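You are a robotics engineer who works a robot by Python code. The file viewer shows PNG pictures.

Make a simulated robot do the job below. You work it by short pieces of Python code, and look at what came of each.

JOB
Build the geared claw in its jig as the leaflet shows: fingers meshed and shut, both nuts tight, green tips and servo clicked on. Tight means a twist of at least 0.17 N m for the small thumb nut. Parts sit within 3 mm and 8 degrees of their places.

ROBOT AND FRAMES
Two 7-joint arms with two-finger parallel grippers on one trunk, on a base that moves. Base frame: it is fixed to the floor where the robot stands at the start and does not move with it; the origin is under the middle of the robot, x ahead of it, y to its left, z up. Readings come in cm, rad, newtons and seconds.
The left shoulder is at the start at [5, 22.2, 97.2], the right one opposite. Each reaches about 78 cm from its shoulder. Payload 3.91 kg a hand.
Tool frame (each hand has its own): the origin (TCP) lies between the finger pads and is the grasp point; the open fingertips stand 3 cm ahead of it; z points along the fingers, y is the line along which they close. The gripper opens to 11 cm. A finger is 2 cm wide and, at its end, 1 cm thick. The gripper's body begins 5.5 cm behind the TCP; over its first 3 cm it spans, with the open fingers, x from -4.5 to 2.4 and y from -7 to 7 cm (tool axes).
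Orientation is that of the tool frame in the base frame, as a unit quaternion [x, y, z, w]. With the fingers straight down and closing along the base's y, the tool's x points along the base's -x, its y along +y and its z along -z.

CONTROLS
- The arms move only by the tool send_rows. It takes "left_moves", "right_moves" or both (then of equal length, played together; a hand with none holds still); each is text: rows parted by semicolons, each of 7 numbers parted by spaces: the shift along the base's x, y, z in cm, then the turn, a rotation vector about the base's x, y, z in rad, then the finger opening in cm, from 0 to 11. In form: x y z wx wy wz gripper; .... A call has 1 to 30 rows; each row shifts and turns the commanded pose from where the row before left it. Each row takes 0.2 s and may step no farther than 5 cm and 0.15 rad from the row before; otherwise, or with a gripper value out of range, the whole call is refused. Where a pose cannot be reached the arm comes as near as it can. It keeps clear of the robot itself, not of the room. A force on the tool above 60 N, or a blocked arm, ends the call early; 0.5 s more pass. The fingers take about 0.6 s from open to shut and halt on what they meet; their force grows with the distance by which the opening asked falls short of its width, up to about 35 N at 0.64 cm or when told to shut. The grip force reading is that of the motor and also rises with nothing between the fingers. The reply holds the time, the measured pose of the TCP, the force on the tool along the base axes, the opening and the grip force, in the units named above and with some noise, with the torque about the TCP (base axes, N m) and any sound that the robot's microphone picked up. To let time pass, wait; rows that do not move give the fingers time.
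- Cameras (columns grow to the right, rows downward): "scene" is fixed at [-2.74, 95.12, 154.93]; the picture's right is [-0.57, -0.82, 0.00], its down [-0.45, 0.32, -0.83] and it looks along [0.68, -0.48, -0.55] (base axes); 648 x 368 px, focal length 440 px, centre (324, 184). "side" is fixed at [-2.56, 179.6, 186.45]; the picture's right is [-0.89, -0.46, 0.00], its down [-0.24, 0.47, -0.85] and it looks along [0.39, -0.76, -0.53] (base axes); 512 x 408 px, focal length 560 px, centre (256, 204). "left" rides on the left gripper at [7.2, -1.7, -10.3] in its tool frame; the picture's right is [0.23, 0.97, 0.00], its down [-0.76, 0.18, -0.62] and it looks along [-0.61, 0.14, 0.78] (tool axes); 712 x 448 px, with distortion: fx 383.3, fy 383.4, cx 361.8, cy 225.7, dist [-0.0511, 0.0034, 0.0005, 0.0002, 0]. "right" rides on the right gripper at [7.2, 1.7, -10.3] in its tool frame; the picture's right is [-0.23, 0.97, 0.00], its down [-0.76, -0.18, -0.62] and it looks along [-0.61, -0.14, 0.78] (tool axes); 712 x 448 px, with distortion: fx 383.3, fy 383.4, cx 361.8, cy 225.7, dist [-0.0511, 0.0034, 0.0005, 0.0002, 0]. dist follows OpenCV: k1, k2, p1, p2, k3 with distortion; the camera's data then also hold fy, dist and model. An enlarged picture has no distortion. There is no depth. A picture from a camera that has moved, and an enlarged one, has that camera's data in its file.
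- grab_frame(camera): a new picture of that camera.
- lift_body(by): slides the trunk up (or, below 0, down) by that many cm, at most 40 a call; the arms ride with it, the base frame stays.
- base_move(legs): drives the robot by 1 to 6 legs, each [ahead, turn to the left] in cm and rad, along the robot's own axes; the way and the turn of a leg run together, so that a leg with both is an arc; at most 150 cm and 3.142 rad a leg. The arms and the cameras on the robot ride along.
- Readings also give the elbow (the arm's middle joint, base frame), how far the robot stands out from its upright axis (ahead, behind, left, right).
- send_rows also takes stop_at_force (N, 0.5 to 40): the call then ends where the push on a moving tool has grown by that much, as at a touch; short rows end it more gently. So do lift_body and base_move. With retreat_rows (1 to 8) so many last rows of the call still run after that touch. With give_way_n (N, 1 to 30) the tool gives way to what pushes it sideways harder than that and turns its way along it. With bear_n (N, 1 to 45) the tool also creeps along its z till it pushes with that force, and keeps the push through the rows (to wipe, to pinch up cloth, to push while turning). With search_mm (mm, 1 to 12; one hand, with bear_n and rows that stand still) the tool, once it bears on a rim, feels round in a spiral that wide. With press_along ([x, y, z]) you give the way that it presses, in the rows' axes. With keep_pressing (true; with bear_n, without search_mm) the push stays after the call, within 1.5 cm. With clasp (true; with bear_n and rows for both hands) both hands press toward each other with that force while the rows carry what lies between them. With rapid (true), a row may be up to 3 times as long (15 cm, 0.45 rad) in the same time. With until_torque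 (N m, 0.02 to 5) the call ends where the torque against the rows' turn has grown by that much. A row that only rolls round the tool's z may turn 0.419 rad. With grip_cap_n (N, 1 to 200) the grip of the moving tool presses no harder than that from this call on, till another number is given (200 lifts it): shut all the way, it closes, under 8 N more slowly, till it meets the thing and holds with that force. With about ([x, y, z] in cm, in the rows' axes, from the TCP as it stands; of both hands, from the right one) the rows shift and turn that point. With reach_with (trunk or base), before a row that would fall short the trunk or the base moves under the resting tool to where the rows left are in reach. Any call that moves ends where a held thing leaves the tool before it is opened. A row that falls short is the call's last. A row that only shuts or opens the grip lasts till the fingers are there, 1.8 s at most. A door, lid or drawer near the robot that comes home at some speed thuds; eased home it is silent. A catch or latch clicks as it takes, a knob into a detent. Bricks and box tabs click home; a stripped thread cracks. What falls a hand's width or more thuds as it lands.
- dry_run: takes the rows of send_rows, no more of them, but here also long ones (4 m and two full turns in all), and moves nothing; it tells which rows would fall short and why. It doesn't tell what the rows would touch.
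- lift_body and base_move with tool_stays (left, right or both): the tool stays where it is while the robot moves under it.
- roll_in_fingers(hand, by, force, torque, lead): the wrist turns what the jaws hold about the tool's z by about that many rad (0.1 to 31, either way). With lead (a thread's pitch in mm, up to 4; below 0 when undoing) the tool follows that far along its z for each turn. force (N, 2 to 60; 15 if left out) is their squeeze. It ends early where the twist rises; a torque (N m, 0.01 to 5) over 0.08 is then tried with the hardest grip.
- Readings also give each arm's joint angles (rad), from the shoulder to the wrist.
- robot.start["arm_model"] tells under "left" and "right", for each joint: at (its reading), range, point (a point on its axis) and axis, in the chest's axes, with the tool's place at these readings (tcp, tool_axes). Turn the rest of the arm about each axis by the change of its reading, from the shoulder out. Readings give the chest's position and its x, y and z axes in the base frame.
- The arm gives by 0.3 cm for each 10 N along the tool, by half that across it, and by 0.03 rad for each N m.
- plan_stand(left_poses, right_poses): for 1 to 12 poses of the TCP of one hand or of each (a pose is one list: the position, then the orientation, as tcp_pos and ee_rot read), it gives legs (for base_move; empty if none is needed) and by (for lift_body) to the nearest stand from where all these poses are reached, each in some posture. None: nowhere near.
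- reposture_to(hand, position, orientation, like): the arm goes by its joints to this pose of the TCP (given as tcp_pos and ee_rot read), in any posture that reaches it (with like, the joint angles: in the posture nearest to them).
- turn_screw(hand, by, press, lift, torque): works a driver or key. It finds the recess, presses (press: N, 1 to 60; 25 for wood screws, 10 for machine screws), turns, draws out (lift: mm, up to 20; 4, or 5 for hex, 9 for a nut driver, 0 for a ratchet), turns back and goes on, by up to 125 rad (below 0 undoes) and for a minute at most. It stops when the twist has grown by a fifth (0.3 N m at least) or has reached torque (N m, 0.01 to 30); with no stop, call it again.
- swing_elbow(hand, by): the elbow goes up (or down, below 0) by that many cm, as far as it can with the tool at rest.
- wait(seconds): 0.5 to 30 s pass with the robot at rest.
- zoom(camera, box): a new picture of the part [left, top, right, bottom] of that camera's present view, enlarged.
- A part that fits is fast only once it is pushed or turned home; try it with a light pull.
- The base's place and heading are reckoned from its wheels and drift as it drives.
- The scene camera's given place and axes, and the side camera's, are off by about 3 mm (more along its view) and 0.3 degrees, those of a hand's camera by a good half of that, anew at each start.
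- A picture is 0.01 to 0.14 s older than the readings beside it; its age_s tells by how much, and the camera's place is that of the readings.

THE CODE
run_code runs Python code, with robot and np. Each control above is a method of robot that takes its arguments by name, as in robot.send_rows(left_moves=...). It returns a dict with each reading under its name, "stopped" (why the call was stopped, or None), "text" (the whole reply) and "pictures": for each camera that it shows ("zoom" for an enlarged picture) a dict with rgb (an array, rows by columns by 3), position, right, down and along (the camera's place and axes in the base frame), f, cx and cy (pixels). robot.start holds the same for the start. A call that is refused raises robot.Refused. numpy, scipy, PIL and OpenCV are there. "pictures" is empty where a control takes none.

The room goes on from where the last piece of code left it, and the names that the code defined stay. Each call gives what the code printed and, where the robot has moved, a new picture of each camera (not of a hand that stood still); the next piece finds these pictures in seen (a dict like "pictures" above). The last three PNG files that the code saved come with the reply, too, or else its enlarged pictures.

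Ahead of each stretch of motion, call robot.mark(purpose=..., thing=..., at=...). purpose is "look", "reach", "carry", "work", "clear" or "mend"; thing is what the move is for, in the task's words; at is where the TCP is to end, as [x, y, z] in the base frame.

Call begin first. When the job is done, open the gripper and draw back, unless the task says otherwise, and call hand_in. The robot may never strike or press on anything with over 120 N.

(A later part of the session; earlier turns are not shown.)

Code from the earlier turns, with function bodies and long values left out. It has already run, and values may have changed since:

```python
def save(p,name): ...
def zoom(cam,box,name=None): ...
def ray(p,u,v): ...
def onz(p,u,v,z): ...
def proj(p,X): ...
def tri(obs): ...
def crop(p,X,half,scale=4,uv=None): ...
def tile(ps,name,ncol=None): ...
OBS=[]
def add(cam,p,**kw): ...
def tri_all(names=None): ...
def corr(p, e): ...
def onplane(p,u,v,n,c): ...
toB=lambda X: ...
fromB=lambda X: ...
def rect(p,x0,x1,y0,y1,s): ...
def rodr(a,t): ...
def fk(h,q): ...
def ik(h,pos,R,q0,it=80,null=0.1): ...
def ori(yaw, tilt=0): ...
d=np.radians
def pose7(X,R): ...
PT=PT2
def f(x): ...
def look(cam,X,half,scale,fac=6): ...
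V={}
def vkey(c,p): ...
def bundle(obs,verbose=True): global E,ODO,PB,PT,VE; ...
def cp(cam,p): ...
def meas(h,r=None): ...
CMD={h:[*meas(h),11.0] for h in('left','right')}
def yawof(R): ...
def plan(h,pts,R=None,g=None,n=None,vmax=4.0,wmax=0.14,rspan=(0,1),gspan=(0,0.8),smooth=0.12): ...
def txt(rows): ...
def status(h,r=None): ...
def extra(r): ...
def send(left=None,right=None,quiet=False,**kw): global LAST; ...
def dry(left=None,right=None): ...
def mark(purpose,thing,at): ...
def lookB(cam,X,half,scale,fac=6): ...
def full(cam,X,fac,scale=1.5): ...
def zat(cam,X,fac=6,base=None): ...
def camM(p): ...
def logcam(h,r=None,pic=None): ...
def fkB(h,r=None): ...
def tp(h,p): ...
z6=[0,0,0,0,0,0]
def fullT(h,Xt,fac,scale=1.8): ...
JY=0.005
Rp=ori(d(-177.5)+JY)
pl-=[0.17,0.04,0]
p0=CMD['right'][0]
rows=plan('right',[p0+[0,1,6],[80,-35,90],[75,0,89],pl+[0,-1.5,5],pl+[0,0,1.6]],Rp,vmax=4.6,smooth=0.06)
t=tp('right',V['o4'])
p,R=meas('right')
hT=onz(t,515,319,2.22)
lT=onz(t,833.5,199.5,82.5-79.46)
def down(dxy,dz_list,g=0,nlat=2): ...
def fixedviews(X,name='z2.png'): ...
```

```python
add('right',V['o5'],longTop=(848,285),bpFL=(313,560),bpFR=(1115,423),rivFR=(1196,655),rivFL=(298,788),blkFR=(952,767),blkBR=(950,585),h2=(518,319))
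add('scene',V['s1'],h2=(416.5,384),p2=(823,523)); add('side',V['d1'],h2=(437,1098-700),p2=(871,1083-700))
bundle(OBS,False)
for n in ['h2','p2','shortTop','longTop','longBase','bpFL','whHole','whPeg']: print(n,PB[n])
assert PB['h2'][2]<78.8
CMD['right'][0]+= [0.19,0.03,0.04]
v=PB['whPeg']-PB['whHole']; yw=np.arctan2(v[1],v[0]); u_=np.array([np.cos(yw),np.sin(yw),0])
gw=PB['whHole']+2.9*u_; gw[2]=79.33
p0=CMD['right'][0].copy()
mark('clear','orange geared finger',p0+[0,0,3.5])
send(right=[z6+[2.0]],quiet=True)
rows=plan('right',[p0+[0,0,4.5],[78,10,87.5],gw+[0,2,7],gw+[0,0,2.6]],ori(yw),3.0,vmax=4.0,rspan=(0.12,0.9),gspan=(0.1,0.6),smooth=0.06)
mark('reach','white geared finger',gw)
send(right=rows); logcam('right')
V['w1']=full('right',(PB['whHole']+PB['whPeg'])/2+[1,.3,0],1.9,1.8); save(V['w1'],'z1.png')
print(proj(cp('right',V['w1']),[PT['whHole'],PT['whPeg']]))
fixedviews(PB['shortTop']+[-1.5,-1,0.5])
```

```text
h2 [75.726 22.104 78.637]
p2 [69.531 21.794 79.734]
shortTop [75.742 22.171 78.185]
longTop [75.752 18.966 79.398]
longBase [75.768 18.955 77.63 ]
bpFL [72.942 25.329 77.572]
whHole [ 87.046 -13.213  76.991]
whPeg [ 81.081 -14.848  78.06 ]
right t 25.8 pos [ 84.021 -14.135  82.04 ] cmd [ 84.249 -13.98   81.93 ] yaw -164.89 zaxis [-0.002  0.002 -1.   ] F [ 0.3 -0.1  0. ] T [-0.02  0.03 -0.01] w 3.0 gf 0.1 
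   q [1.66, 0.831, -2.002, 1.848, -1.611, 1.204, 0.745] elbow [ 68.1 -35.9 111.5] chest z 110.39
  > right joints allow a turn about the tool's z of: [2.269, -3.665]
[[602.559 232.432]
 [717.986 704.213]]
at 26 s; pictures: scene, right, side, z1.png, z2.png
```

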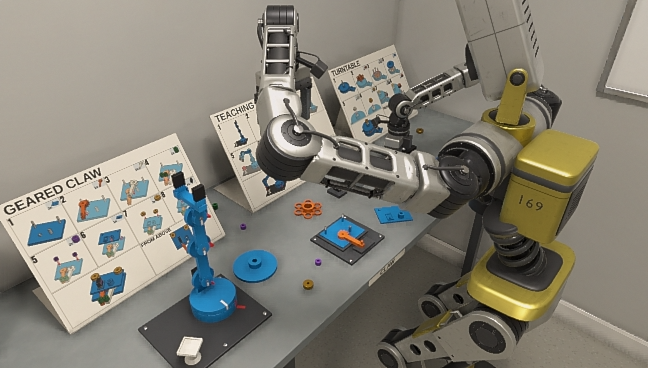

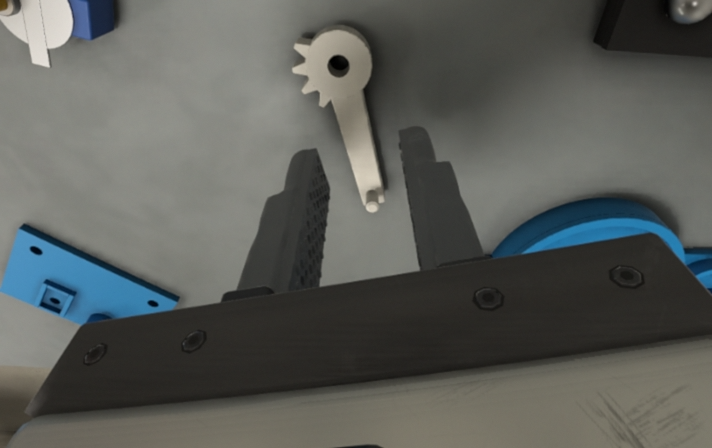

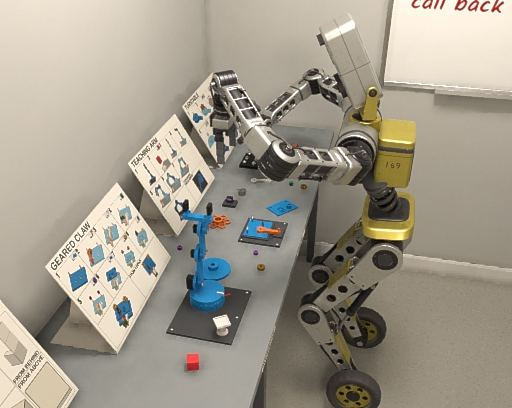

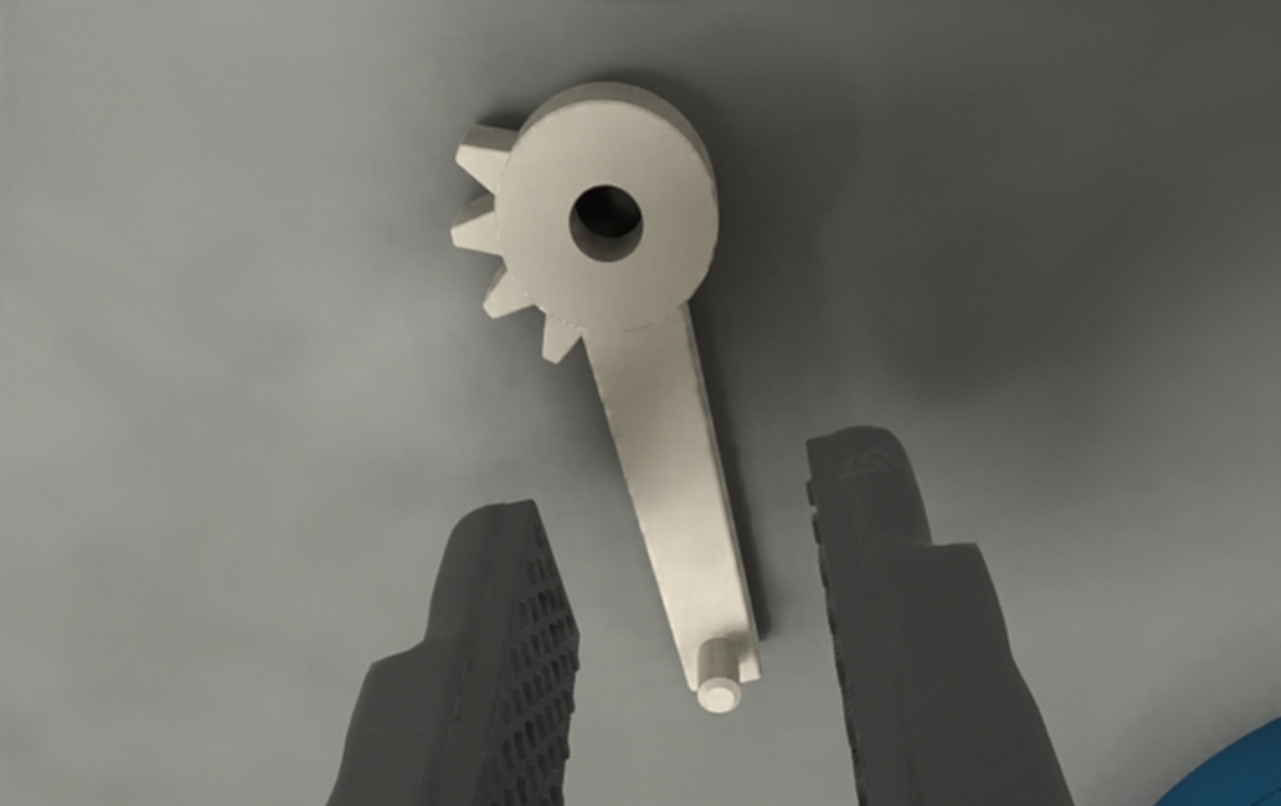

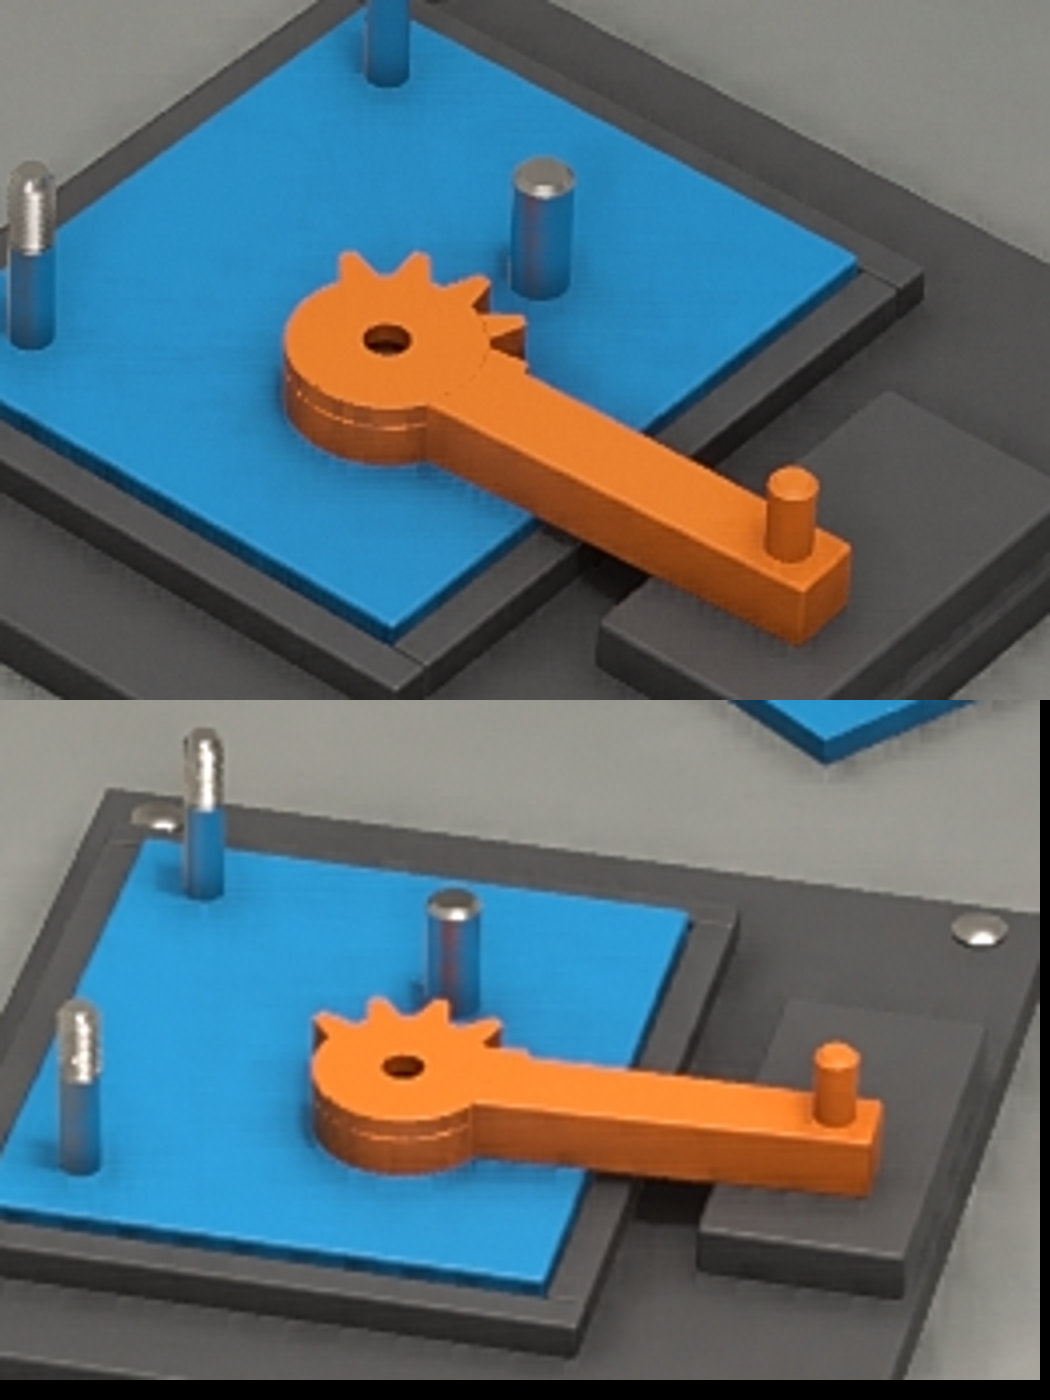

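```python
add('right',V['w1'],whHole=(606.5,223),whPeg=(720,698))
add('scene',V['s1'],h3=(387,339.5),p3=(793.5,478)); add('side',V['d1'],h3=(403.5,1066-700),p3=(837,1051-700))
t=tp('right',V['w1']); hT=onz(t,606.5,223,82.0-77.0); gT=onz(t,720,698,82.0-78.1); print(hT,gT,np.linalg.norm((hT-gT)[:2]))
R=CMD['right'][1]; dv=R@[hT[0]-2.85,(hT[1]+gT[1])/2-0.03,0]; gw=CMD['right'][0]+dv+[0,0,-2.68]
mark('reach','white geared finger',gw)
rows=np.vstack([plan('right',[gw],g=2.2,n=4),[z6+[0]]])
send(right=rows); logcam('right')
V['w2']=fullT('right',[2.2,0,2.2],3); save(V['w2'],'z1.png')
bundle(OBS,False)
for n in ['h3','p3','shortTop','longTop']: print(n,PB[n])
```

```text
[ 3.211 -0.183  5.   ] [-3.009 -0.172  3.9  ] 6.21967255737672
right t 27.4 pos [ 84.516 -13.914  79.3  ] cmd [ 84.542 -13.684  79.25 ] yaw -165.00 zaxis [-0.004  0.002 -1.   ] F [-0.1 -0.6  0.4] T [0.02 0.01 0.01] w 1.11 gf 35.5 
   q [1.597, 0.794, -2.014, 1.798, -1.649, 1.154, 0.75] elbow [ 68.8 -34.9 109.8] chest z 110.39
  > right joints allow a turn about the tool's z of: [2.269, -3.665]
h3 [75.723 22.11  78.563]
p3 [69.533 21.791 79.657]
shortTop [75.743 22.182 78.15 ]
longTop [75.754 18.975 79.364]
at 27 s; pictures: scene, right, side, z1.png
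```

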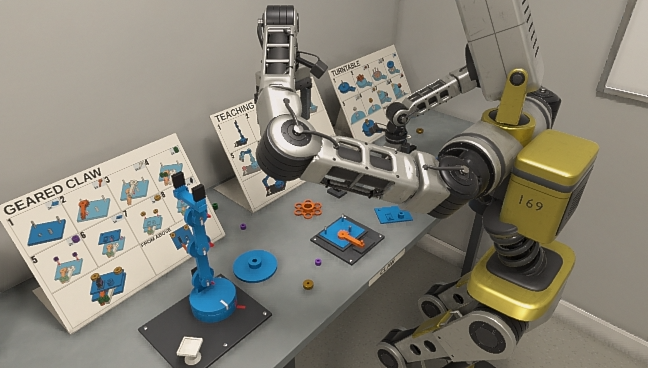

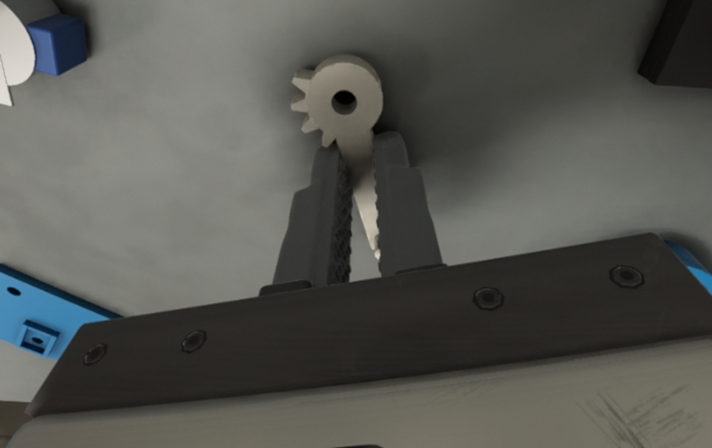

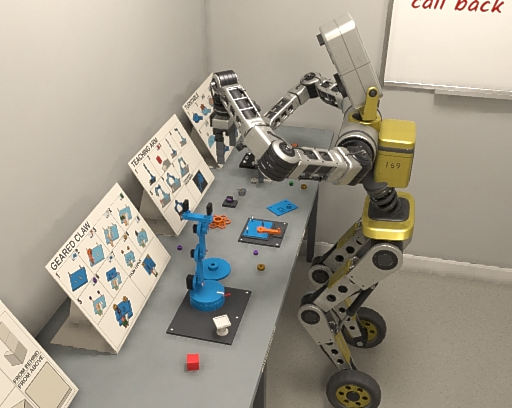

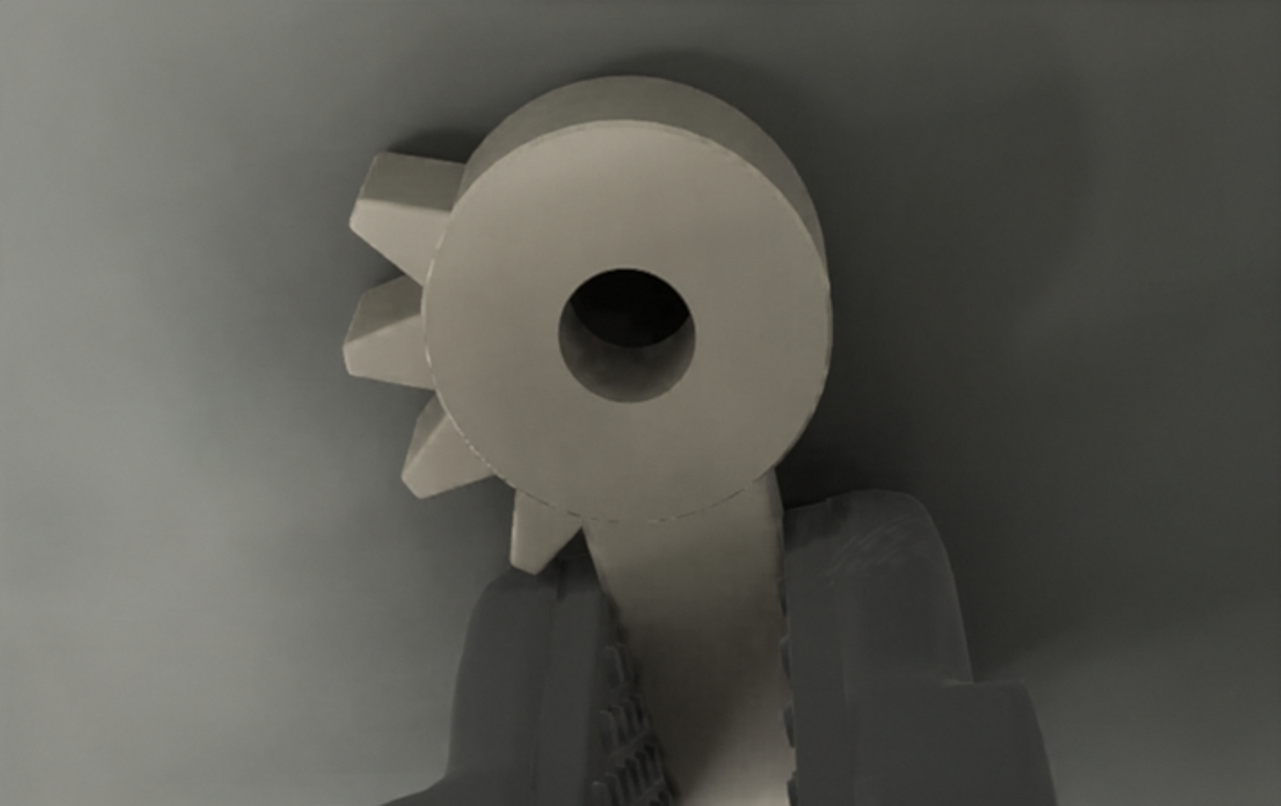

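```python
t=tp('right',V['w2']); hT=onz(t,627,335.5,2.32); print(hT)
Rp=ori(d(-182.4)+JY); pl=PB['longTop']-Rp@[hT[0],hT[1],0]; pl[2]=80.9
mark('carry','white geared finger',pl)
p0=CMD['right'][0]
rows=plan('right',[p0+[0,0.5,5],[78,5,87],pl+[0,-1,5],pl+[0,0,2.5]],Rp,vmax=4.2,smooth=0.08); print(len(rows))
send(right=rows); logcam('right')
V['w3']=fullT('right',[2.0,-1.3,3],1.9); save(V['w3'],'z1.png')
fixedviews(PB['longTop']+[-2,0,0.5])
```

```text
[2.694 0.015 2.32 ]
14
right t 30.6 pos [72.993 19.065 83.33 ] cmd [73.063 19.089 83.4  ] yaw 177.99 zaxis [-0.    -0.002 -1.   ] F [ 0.3 -0.3 -0.2] T [ 0.01 -0.01  0.02] w 1.11 gf 34.7 
   q [1.6, -0.159, -1.855, 1.602, -1.55, 1.281, 1.785] elbow [ 76.   -8.5 110.7] chest z 110.36
  > right joints allow a turn about the tool's z of: [1.222, -4.712]
at 31 s; pictures: scene, right, side, z1.png, z2.png
```

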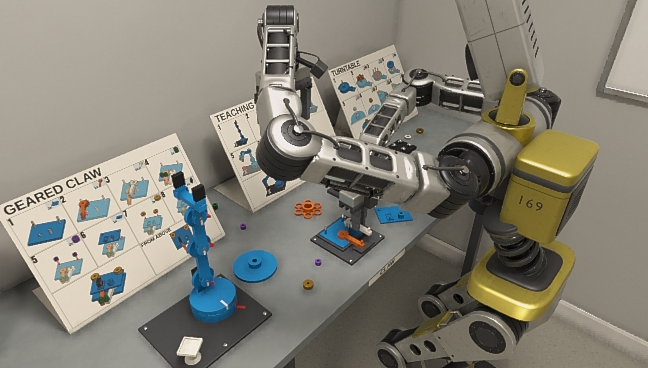

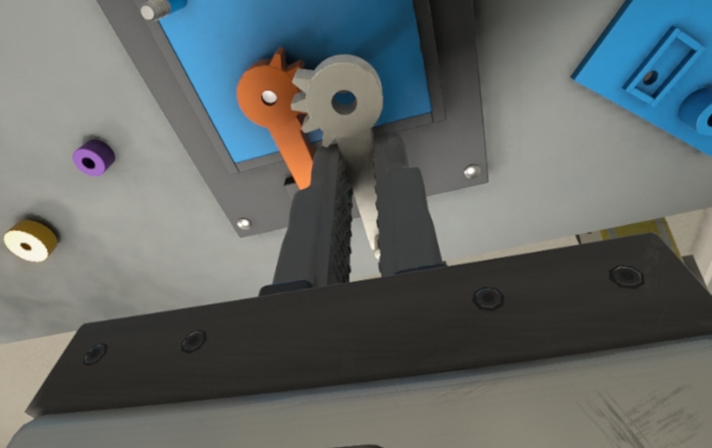

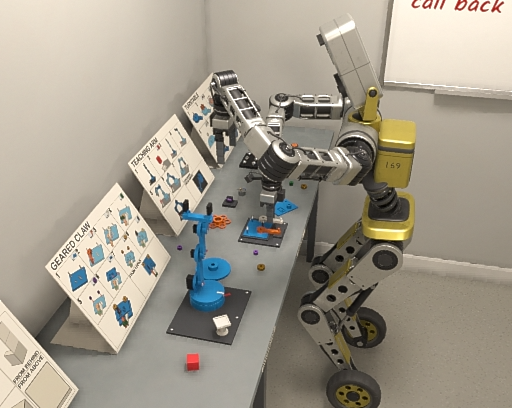

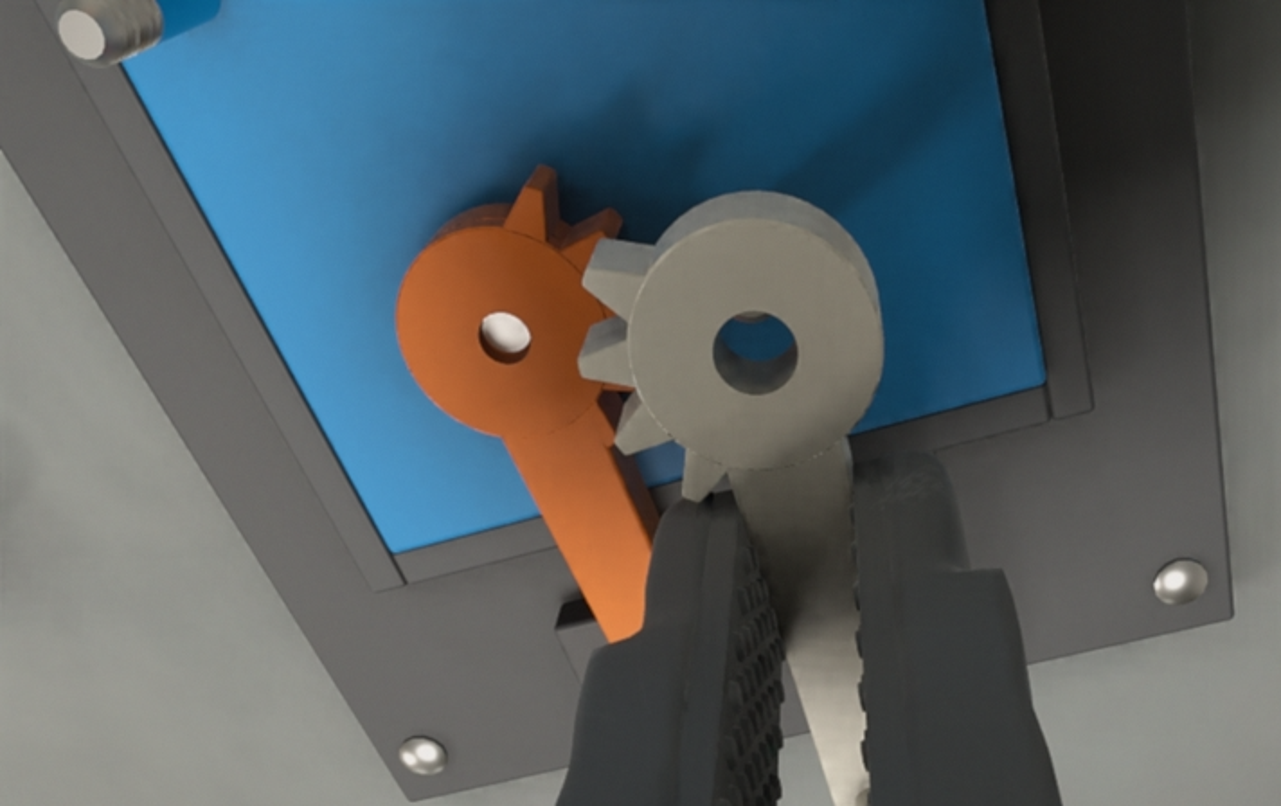

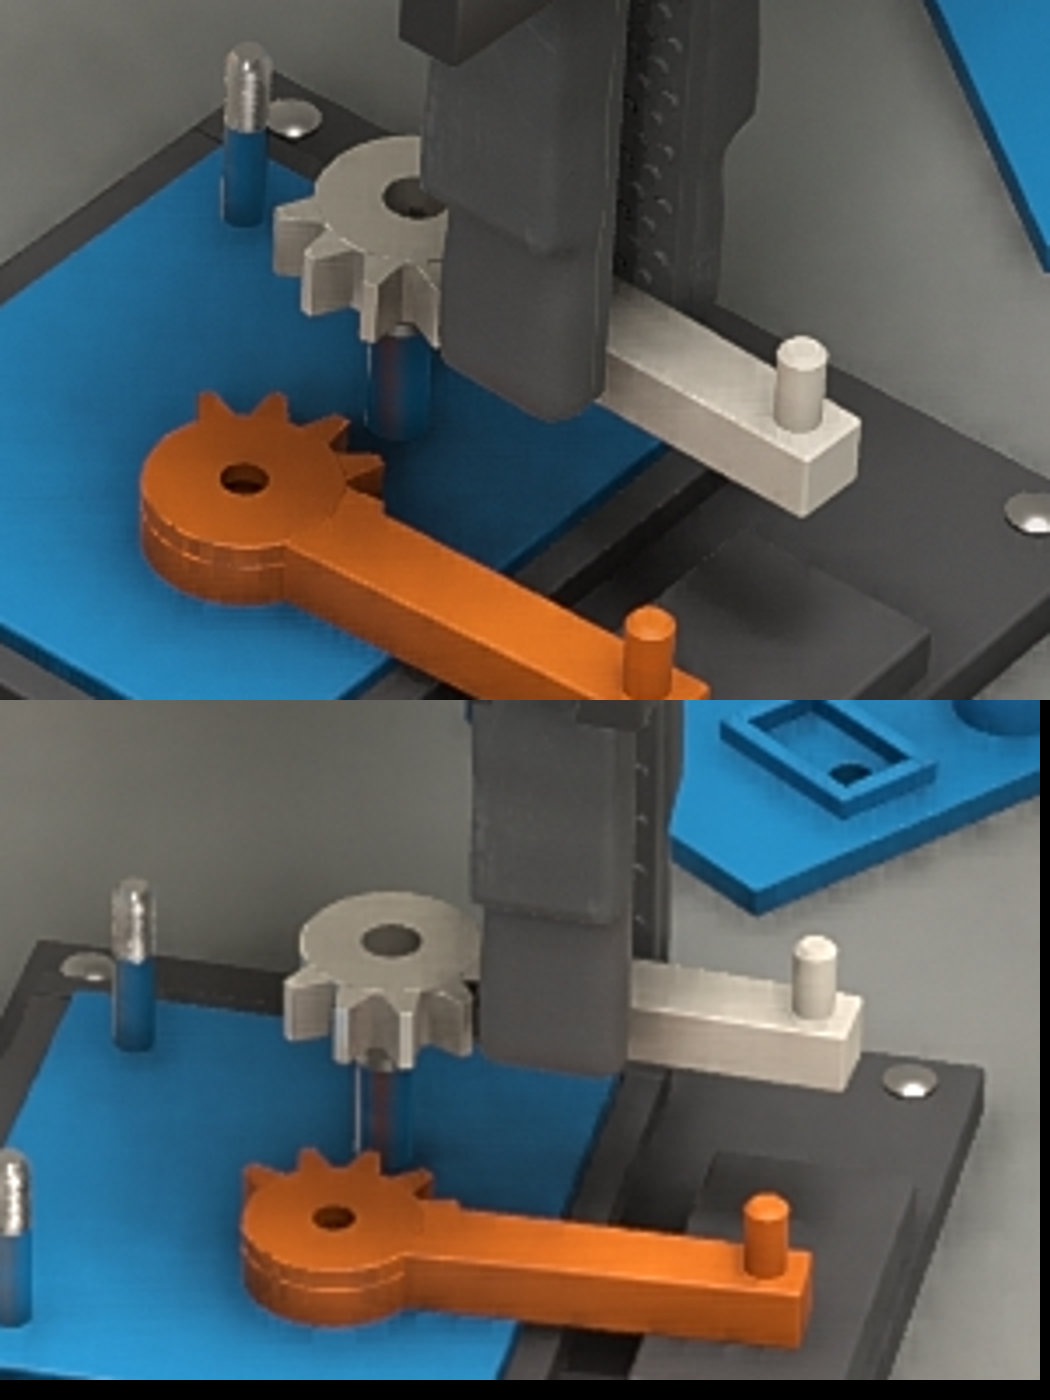

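```python
add('right',V['w3'],h3=(505,338),bpFL=(392,553),bpFR=(1046,384),rivFR=(1181,581),rivFL=(423,755.5),studLtop=(82,35),w1=(755.5,353))
add('scene',V['s1'],w1=(416,197),wp1=(803,348)); add('side',V['d1'],w1=(390.5,940.5-700),wp1=(816,945-700))
bundle(OBS)
for n in ['w1','wp1','h3','p3','longTop','longBase','shortTop']: print(n,PB[n])
t=tp('right',V['w3']); p,R=meas('right')
hT=onz(t,755.5,353,2.32); oT=onz(t,505,338,83.38-78.58); print(hT,oT,R@(oT-hT))
```

```text
rms 0.35 odo [-0.254  0.109 -0.004] worst [('bpFR', 'right', np.float64(-1.7)), ('bpFR', 'scene', np.float64(-1.3)), ('bpFR', 'right', np.float64(-1.2))]
scene [-0.154  0.201  0.305] [ 0.017  0.188 -0.237]
side [ 0.001  0.069 -0.128] [-0.12  -0.008 -0.089]
left [-0.076  0.09   0.003] [-0.21  -0.139 -0.109]
right [-0.046  0.066  0.032] [-0.073  0.165 -0.085]
w1 [75.704 18.841 81.216]
wp1 [69.507 18.995 82.245]
h3 [75.743 22.104 78.571]
p3 [69.541 21.781 79.669]
longTop [75.761 18.962 79.373]
longBase [75.78  18.952 77.603]
shortTop [75.751 22.169 78.159]
[2.697 0.018 2.32 ] [ 2.674 -3.238  4.8  ] [ 0.091  3.25  -2.486]
at 31 s; pictures: none, as the robot has not moved
```

```python
mark('carry','white geared finger',CMD['right'][0]+[.07,.1,-2.55])
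send(right=down([0.07,0.10],[.25,.25,.2,.2,.25,.25,.2,.25,.25,.2,.15,.1]),stop_at_force=5); logcam('right')
V['w4']=fullT('right',[2.0,-1.3,3],1.9); save(V['w4'],'z1.png')
fixedviews(PB['longTop']+[-2,0.5,-0.5])
```

```text
right t 33.3 pos [73.063 19.141 80.87 ] cmd [73.133 19.189 80.85 ] yaw 177.99 zaxis [-0.    -0.002 -1.   ] F [-0.7 -0.8 -0.6] T [-0.   -0.01  0.  ] w 1.11 gf 35.2 
   q [1.553, -0.175, -1.902, 1.571, -1.59, 1.244, 1.784] elbow [ 76.2  -7.9 109.2] chest z 110.36
  > right joints allow a turn about the tool's z of: [1.222, -4.712]
at 33 s; pictures: scene, right, side, z1.png, z2.png
```

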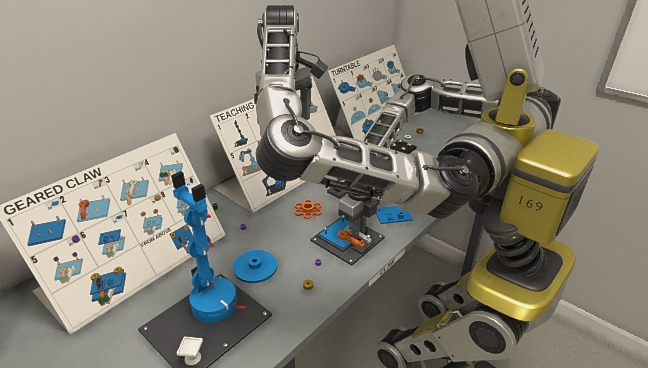

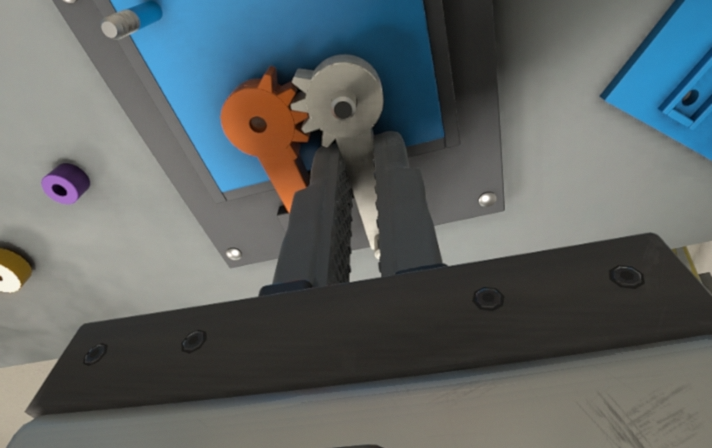

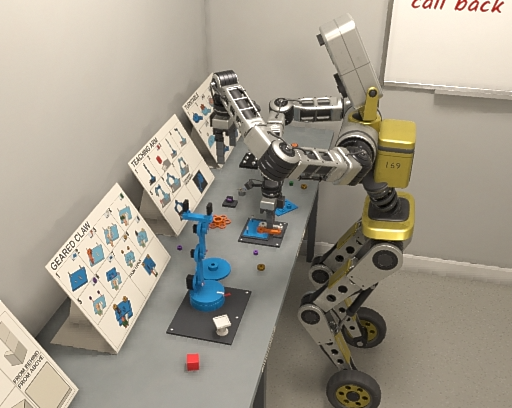

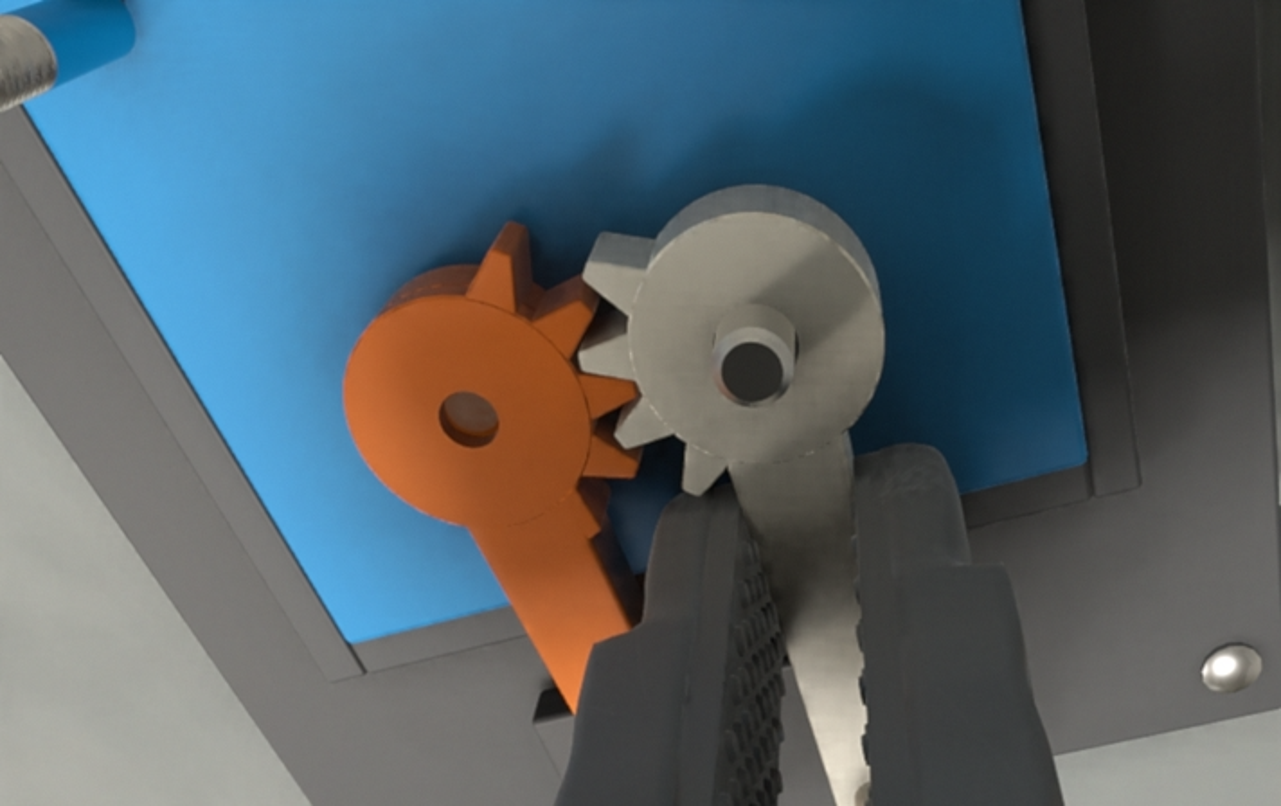

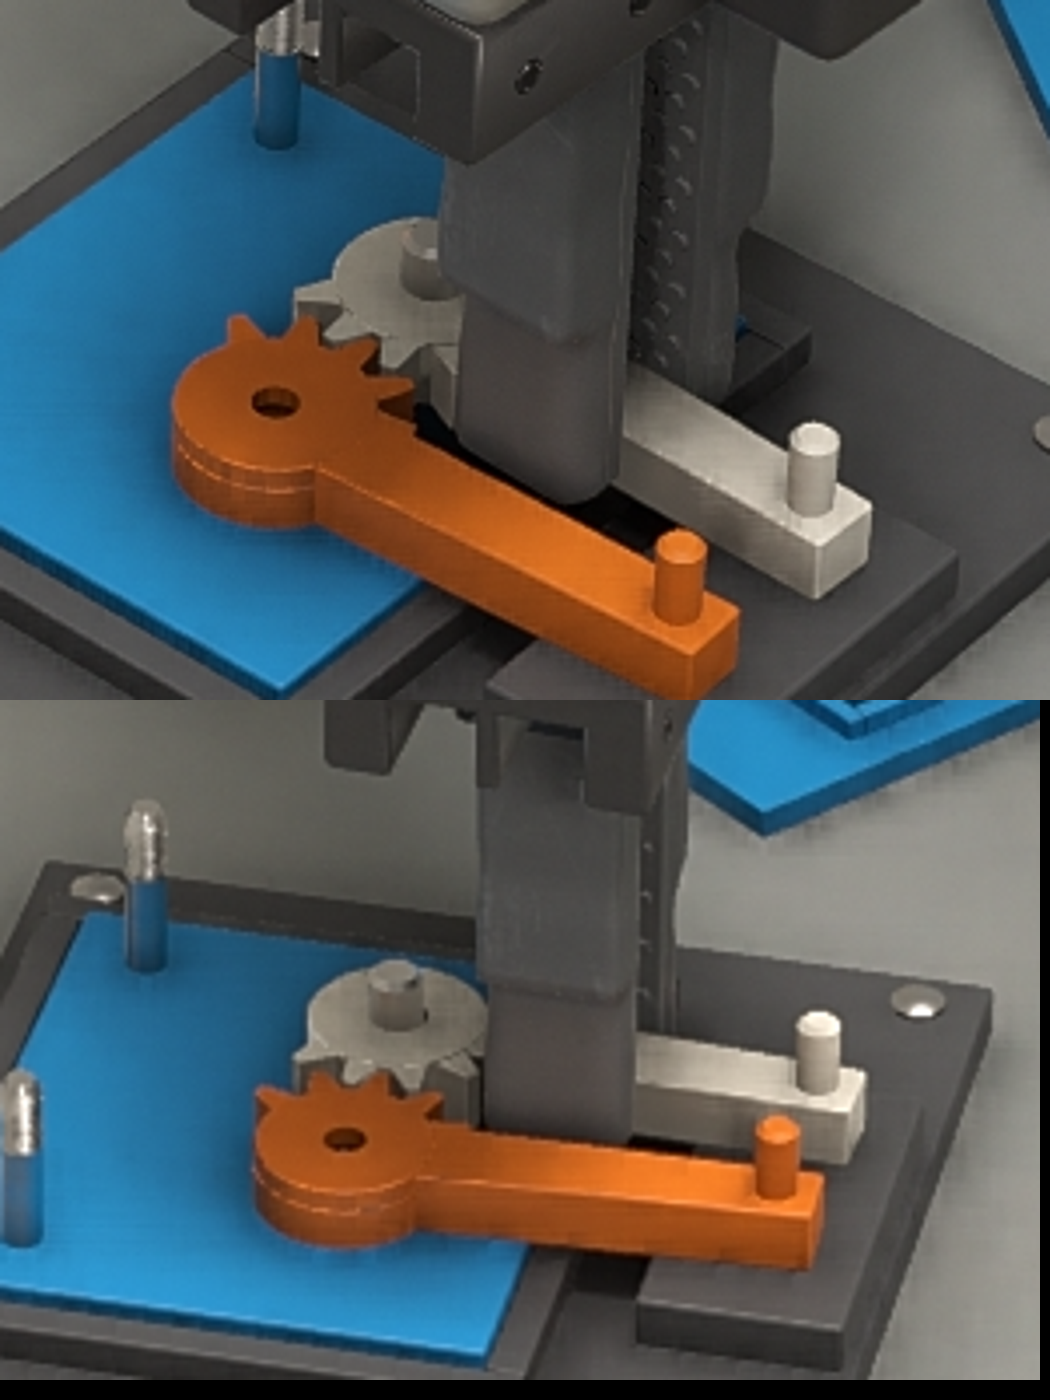

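```python
add('right',V['w4'],h3=(469,419.5),bpFL=(350,644),bpFR=(1087,461),rivFR=(1231,667),longTop=(751.5,372))
bundle(OBS,False)
for n in ['g1','g2','tBL','cBR','tMid','cMid']: print(n,PB[n])
p0=CMD['right'][0].copy()
mark('clear','white geared finger',p0+[0,0,3.5])
send(right=[z6+[1.7]],quiet=True)
g1=PB['g1'].copy(); g1[2]=79.33
TH=d(40); Rg2=ori(0.012,TH)
g2=np.r_[PB['g2'][0]-0.1,PB['g2'][1]+0.07,76.3]-Rg2@[0.95,0,3]; print(g2)
n=19
rr=plan('right',[p0+[0,0,4.8],[73,8,86.5],g1+[0,2,6],g1+[0,0,2.6]],ori(d(-135)),3.0,n=n,rspan=(0.15,0.9),gspan=(0.12,0.6),smooth=0.05)
ll=plan('left',[g2-14*Rg2[:,2],g2-5.8*Rg2[:,2]],Rg2,3.0,n=n,rspan=(0,0.75),gspan=(0,0.5))
print(np.linalg.norm(rr[:,:3],axis=1).max(),np.linalg.norm(ll[:,:3],axis=1).max())
t_=robot.dry_run(left_moves=txt(np.vstack([ll,[*(5.8*Rg2[:,2]),0,0,0,3]])))['text']; print(t_)
assert 'every row is in reach' in t_
mark('reach','green tips',g2)
send(left=ll,right=rr); logcam('right'); logcam('left')
V['g1']=fullT('right',[0.5,0,4],2.6); save(V['g1'],'z1.png')
V['g2']=crop(zoom('left',[0,0,712,448]),None,(356,224),1.8,uv=(356,224)); save(V['g2'],'z3.png')
fixedviews(PB['longTop']+[-2,1,-0.5])
```

```text
g1 [ 72.264 -14.335  77.445]
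g2 [113.118  36.031  77.445]
tBL [102.807  30.186  76.49 ]
cBR [100.71   41.807  76.474]
tMid [107.553  29.331  84.498]
cMid [105.39   42.955  84.537]
[111.817  36.086  79.209]
2.831519005094649 2.7949623890275177
every row is in reach
left t 38.7 pos [108.124  35.913  83.58 ] cmd [108.089  36.042  83.652] yaw 0.71 zaxis [ 0.642  0.009 -0.767] F [-0.5  0.2  0.1] T [-0.02  0.   -0.01] w 3.03 gf 0.0 
   q [1.497, 0.688, -1.881, 1.182, 1.121, -0.658, 0.838] elbow [ 71.5  46.8 107.7] chest z 110.32
right t 38.7 pos [ 72.247 -14.343  82.04 ] cmd [ 72.264 -14.335  81.93 ] yaw -135.44 zaxis [-0.001  0.002 -1.   ] F [-0.1 -0.6 -0.6] T [-0.03  0.01 -0.03] w 2.83 gf 0.1 
   q [1.752, 1.019, -2.171, 2.323, -1.815, 1.183, 0.541] elbow [ 63.7 -39.6 112.2] chest z 110.32
  > left joints allow a turn about the tool's z of: [4.014, -2.443]
  > right joints allow a turn about the tool's z of: [2.443, -3.491]
at 39 s; pictures: scene, right, left, side, z1.png, z3.png, z2.png
```

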